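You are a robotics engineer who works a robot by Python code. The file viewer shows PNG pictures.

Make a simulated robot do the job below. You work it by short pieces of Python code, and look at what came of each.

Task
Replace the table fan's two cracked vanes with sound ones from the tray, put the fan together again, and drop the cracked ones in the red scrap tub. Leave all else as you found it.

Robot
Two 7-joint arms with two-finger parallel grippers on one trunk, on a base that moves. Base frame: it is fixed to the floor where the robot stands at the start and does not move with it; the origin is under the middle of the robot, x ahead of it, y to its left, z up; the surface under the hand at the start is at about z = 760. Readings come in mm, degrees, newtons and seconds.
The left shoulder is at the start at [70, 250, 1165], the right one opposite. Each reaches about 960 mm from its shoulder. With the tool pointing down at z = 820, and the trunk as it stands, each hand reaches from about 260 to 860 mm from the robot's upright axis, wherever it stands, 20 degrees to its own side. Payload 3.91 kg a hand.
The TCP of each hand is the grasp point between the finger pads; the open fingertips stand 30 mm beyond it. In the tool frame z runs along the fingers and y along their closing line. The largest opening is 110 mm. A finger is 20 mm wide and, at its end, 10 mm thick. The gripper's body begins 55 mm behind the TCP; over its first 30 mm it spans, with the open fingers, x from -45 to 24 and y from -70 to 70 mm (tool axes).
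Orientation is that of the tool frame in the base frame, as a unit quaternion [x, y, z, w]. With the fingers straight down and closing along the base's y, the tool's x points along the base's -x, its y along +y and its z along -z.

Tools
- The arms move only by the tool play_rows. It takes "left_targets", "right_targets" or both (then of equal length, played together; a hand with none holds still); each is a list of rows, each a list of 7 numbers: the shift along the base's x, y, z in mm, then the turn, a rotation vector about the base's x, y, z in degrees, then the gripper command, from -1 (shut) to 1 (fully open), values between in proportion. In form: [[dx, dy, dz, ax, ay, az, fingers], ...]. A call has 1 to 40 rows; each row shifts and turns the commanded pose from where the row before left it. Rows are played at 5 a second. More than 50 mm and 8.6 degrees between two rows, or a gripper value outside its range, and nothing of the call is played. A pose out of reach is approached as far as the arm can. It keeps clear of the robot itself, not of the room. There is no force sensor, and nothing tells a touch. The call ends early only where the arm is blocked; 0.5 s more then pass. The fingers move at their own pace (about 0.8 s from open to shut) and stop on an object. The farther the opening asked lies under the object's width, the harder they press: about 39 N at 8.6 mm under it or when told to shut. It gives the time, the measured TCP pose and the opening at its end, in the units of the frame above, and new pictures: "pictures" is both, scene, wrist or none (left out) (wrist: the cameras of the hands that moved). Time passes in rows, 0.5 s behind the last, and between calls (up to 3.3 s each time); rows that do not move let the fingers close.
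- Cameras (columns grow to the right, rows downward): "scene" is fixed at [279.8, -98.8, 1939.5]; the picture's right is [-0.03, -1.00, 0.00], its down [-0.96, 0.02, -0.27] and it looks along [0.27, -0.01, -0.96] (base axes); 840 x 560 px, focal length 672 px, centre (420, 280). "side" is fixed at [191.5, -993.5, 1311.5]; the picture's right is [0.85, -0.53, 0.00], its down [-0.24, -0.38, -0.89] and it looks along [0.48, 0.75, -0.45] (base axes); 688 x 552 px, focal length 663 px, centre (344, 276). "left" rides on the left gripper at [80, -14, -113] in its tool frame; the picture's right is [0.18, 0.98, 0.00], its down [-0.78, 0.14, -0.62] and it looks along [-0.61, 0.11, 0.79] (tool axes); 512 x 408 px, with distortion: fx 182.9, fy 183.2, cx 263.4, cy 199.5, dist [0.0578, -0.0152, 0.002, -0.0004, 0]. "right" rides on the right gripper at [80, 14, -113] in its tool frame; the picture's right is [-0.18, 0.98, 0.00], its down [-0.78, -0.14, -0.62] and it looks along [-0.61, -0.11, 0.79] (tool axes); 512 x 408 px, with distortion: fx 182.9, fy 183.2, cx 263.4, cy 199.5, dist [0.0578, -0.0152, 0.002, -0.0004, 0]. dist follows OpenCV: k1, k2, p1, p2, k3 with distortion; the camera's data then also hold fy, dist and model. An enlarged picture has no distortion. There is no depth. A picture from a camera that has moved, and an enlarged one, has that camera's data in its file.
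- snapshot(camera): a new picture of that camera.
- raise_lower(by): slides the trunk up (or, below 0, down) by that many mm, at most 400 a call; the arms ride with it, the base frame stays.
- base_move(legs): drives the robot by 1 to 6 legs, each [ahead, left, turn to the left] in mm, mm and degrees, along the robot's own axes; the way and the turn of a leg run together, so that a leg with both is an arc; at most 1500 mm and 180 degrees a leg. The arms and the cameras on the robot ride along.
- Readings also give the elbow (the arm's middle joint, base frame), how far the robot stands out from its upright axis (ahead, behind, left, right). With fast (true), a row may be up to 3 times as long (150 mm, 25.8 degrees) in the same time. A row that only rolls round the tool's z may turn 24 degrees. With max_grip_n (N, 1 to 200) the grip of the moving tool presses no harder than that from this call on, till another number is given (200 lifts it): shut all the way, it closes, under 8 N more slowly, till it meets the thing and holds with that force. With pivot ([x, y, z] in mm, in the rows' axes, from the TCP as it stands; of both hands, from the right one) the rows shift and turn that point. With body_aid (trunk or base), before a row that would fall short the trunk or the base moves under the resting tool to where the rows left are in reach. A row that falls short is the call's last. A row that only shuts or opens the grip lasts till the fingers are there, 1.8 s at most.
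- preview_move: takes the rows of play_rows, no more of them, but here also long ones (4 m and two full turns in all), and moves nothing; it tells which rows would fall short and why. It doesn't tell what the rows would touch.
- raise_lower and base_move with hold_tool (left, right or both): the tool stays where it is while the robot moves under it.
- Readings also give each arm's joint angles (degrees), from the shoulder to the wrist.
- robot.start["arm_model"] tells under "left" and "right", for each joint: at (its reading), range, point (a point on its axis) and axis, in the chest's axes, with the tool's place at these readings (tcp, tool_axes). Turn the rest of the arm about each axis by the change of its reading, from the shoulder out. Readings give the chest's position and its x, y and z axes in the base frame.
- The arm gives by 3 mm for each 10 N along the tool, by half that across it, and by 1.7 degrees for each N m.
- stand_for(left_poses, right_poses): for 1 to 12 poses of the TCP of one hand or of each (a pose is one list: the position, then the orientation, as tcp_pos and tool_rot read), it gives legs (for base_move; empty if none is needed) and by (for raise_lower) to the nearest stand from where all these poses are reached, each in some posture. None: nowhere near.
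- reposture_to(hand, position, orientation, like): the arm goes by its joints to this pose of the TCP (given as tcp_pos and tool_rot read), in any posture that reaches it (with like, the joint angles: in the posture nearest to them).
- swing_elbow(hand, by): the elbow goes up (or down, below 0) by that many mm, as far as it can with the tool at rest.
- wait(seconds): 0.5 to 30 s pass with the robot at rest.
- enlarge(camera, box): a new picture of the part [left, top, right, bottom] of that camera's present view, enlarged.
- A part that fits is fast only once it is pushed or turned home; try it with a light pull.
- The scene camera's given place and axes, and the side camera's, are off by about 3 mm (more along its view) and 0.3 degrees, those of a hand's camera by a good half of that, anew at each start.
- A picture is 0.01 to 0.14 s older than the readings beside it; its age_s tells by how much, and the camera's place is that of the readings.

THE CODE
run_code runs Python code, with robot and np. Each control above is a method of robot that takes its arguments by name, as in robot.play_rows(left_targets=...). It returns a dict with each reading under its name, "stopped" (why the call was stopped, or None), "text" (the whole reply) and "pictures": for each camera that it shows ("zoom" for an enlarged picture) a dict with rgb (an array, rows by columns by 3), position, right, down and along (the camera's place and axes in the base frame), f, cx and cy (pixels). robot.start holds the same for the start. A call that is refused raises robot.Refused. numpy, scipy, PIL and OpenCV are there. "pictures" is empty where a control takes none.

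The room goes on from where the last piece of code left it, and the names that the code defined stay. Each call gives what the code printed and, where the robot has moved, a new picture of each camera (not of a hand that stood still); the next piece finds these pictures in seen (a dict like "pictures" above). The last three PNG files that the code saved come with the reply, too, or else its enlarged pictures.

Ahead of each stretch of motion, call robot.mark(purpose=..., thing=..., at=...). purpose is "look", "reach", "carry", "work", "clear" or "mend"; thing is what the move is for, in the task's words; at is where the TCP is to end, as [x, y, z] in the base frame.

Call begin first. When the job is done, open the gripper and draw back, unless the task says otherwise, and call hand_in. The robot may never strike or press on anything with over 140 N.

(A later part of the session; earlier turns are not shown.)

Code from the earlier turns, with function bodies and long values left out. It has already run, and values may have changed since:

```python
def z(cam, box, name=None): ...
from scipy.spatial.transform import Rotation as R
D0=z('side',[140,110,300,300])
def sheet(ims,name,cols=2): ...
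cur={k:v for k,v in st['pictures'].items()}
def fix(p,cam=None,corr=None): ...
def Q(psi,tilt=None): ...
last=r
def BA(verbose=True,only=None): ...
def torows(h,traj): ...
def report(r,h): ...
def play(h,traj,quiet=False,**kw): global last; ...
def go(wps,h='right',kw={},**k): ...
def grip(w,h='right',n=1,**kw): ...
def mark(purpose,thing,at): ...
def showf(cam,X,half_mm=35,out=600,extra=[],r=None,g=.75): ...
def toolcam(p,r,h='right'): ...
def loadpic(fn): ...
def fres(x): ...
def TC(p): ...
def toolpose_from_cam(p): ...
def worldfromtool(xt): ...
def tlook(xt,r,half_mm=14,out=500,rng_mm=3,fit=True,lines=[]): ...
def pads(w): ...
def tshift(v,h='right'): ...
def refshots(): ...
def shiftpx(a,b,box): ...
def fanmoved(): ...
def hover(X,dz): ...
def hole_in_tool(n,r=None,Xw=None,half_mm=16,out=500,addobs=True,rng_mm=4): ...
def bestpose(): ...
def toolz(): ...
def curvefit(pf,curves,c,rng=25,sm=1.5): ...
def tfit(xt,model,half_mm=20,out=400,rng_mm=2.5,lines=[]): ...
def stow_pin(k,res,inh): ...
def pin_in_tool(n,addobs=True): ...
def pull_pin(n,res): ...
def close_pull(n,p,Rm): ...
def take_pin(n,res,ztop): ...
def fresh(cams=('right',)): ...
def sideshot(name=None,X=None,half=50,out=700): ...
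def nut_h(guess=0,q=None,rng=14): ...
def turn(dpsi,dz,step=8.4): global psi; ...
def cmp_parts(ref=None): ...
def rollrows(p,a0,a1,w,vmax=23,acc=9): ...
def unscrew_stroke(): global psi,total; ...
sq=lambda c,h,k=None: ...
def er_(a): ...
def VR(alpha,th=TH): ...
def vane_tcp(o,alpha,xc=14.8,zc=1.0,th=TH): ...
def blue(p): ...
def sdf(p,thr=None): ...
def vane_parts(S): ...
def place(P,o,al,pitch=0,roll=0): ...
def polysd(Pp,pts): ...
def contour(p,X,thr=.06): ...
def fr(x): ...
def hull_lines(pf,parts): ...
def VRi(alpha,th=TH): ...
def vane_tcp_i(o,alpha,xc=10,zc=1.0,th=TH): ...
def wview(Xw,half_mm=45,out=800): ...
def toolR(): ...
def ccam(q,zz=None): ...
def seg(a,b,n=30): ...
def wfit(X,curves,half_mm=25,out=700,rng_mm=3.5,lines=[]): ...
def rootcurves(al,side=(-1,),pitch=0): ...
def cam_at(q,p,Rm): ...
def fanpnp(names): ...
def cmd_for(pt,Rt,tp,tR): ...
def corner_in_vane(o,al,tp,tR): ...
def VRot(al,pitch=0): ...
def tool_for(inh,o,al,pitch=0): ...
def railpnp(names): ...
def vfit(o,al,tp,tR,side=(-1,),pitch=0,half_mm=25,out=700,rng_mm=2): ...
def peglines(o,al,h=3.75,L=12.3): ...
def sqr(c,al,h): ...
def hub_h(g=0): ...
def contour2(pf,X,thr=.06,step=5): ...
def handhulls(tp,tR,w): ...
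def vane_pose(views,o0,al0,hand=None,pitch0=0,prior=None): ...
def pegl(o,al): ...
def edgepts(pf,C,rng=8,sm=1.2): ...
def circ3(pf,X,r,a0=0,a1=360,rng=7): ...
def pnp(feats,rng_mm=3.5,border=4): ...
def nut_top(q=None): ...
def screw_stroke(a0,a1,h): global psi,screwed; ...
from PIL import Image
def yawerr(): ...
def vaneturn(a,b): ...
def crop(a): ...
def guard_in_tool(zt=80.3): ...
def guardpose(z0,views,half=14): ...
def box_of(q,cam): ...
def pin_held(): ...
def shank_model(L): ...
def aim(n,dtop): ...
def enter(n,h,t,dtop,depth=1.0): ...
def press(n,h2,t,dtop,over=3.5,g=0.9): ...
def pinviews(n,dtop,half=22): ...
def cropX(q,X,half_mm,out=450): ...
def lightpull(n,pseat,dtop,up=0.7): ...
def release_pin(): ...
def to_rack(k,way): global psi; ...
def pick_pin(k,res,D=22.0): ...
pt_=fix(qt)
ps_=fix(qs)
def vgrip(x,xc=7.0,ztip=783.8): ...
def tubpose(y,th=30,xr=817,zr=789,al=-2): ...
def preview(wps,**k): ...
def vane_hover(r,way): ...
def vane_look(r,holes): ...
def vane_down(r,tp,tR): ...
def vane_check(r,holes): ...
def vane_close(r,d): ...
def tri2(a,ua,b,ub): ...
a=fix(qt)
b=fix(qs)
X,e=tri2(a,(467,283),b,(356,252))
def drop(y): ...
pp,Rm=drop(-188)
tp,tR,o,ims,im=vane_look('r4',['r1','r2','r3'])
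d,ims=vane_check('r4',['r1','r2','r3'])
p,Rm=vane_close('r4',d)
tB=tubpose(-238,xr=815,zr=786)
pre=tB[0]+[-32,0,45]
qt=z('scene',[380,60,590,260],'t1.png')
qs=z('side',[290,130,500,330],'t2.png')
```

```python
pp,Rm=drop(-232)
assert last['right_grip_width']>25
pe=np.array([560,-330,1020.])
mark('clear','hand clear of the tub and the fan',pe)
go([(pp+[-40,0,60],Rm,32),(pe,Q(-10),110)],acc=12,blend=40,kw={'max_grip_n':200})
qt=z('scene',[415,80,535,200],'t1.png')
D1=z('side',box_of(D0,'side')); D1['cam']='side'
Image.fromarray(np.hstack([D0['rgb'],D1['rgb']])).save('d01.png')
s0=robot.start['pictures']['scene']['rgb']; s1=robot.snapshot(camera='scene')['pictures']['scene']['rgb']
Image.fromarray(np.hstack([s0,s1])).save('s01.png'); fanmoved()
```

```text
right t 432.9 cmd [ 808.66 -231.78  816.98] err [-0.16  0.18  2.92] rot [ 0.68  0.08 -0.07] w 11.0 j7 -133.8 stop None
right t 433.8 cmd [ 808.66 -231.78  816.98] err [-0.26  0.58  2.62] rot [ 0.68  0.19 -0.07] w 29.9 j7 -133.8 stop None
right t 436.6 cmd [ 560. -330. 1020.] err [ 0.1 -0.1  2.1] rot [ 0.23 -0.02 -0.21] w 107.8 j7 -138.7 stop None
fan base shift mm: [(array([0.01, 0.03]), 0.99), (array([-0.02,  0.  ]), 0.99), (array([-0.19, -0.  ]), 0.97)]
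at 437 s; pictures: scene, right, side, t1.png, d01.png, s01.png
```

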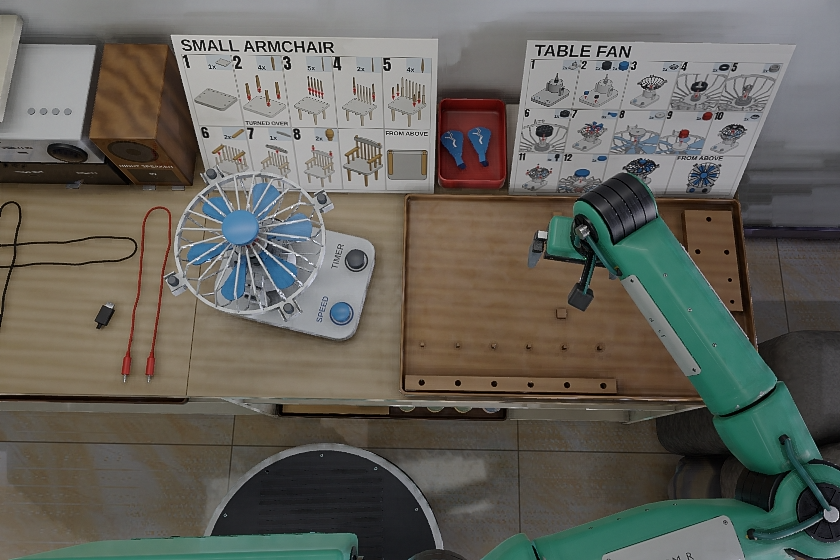

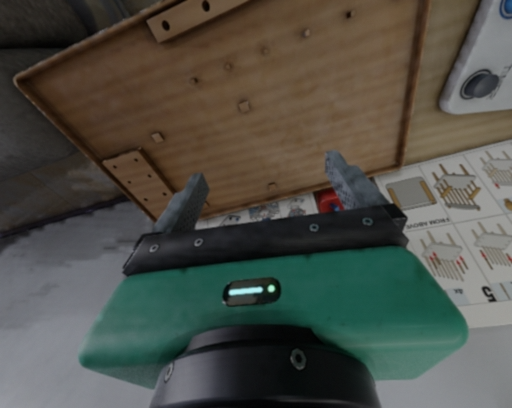

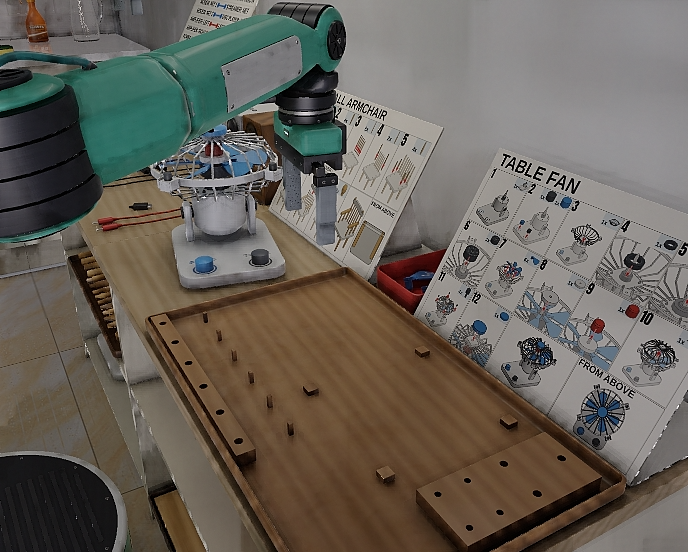

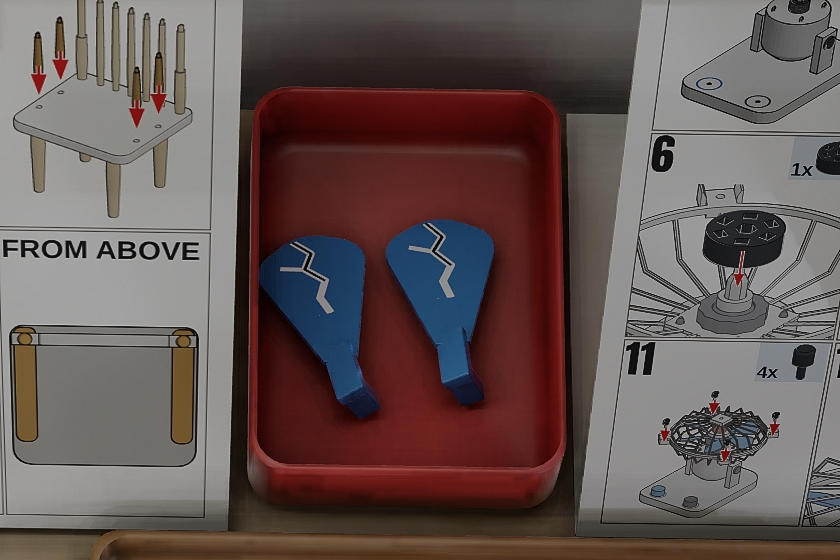

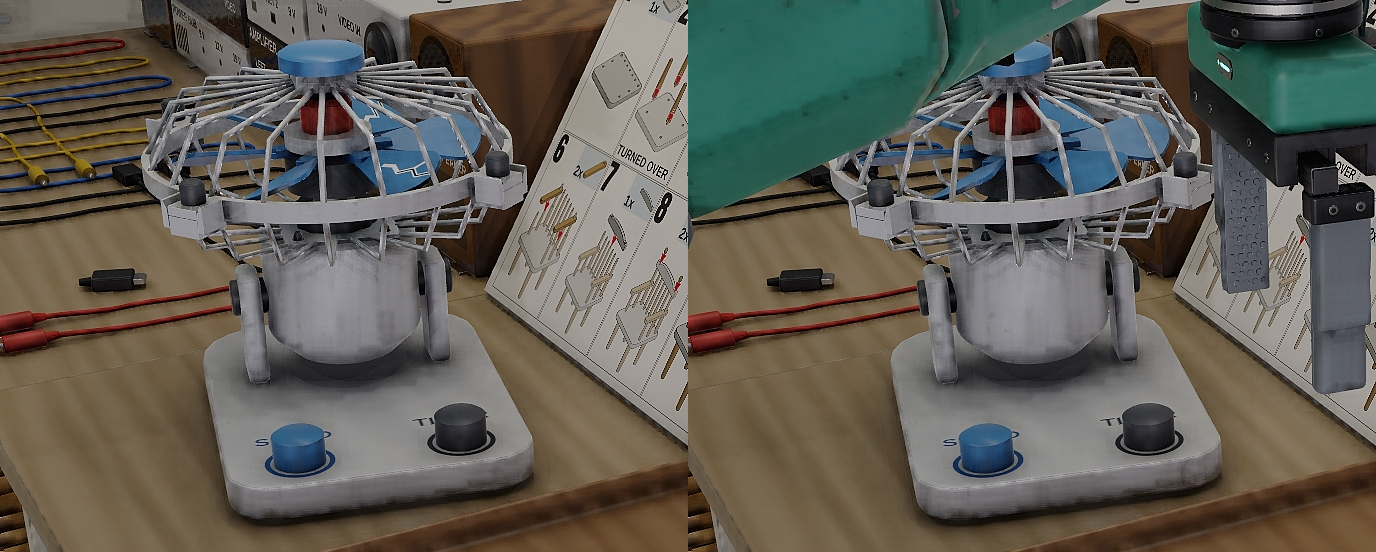

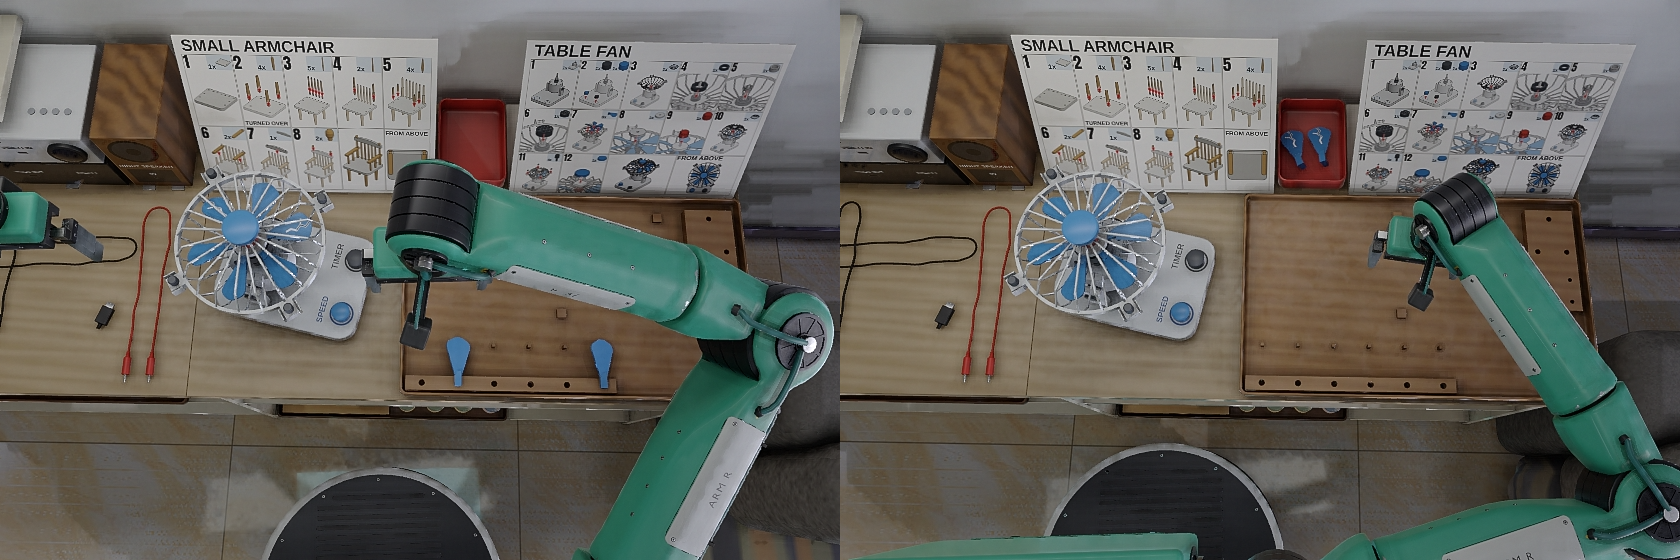

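Request:
hand_in()

```text
Handed in.
```

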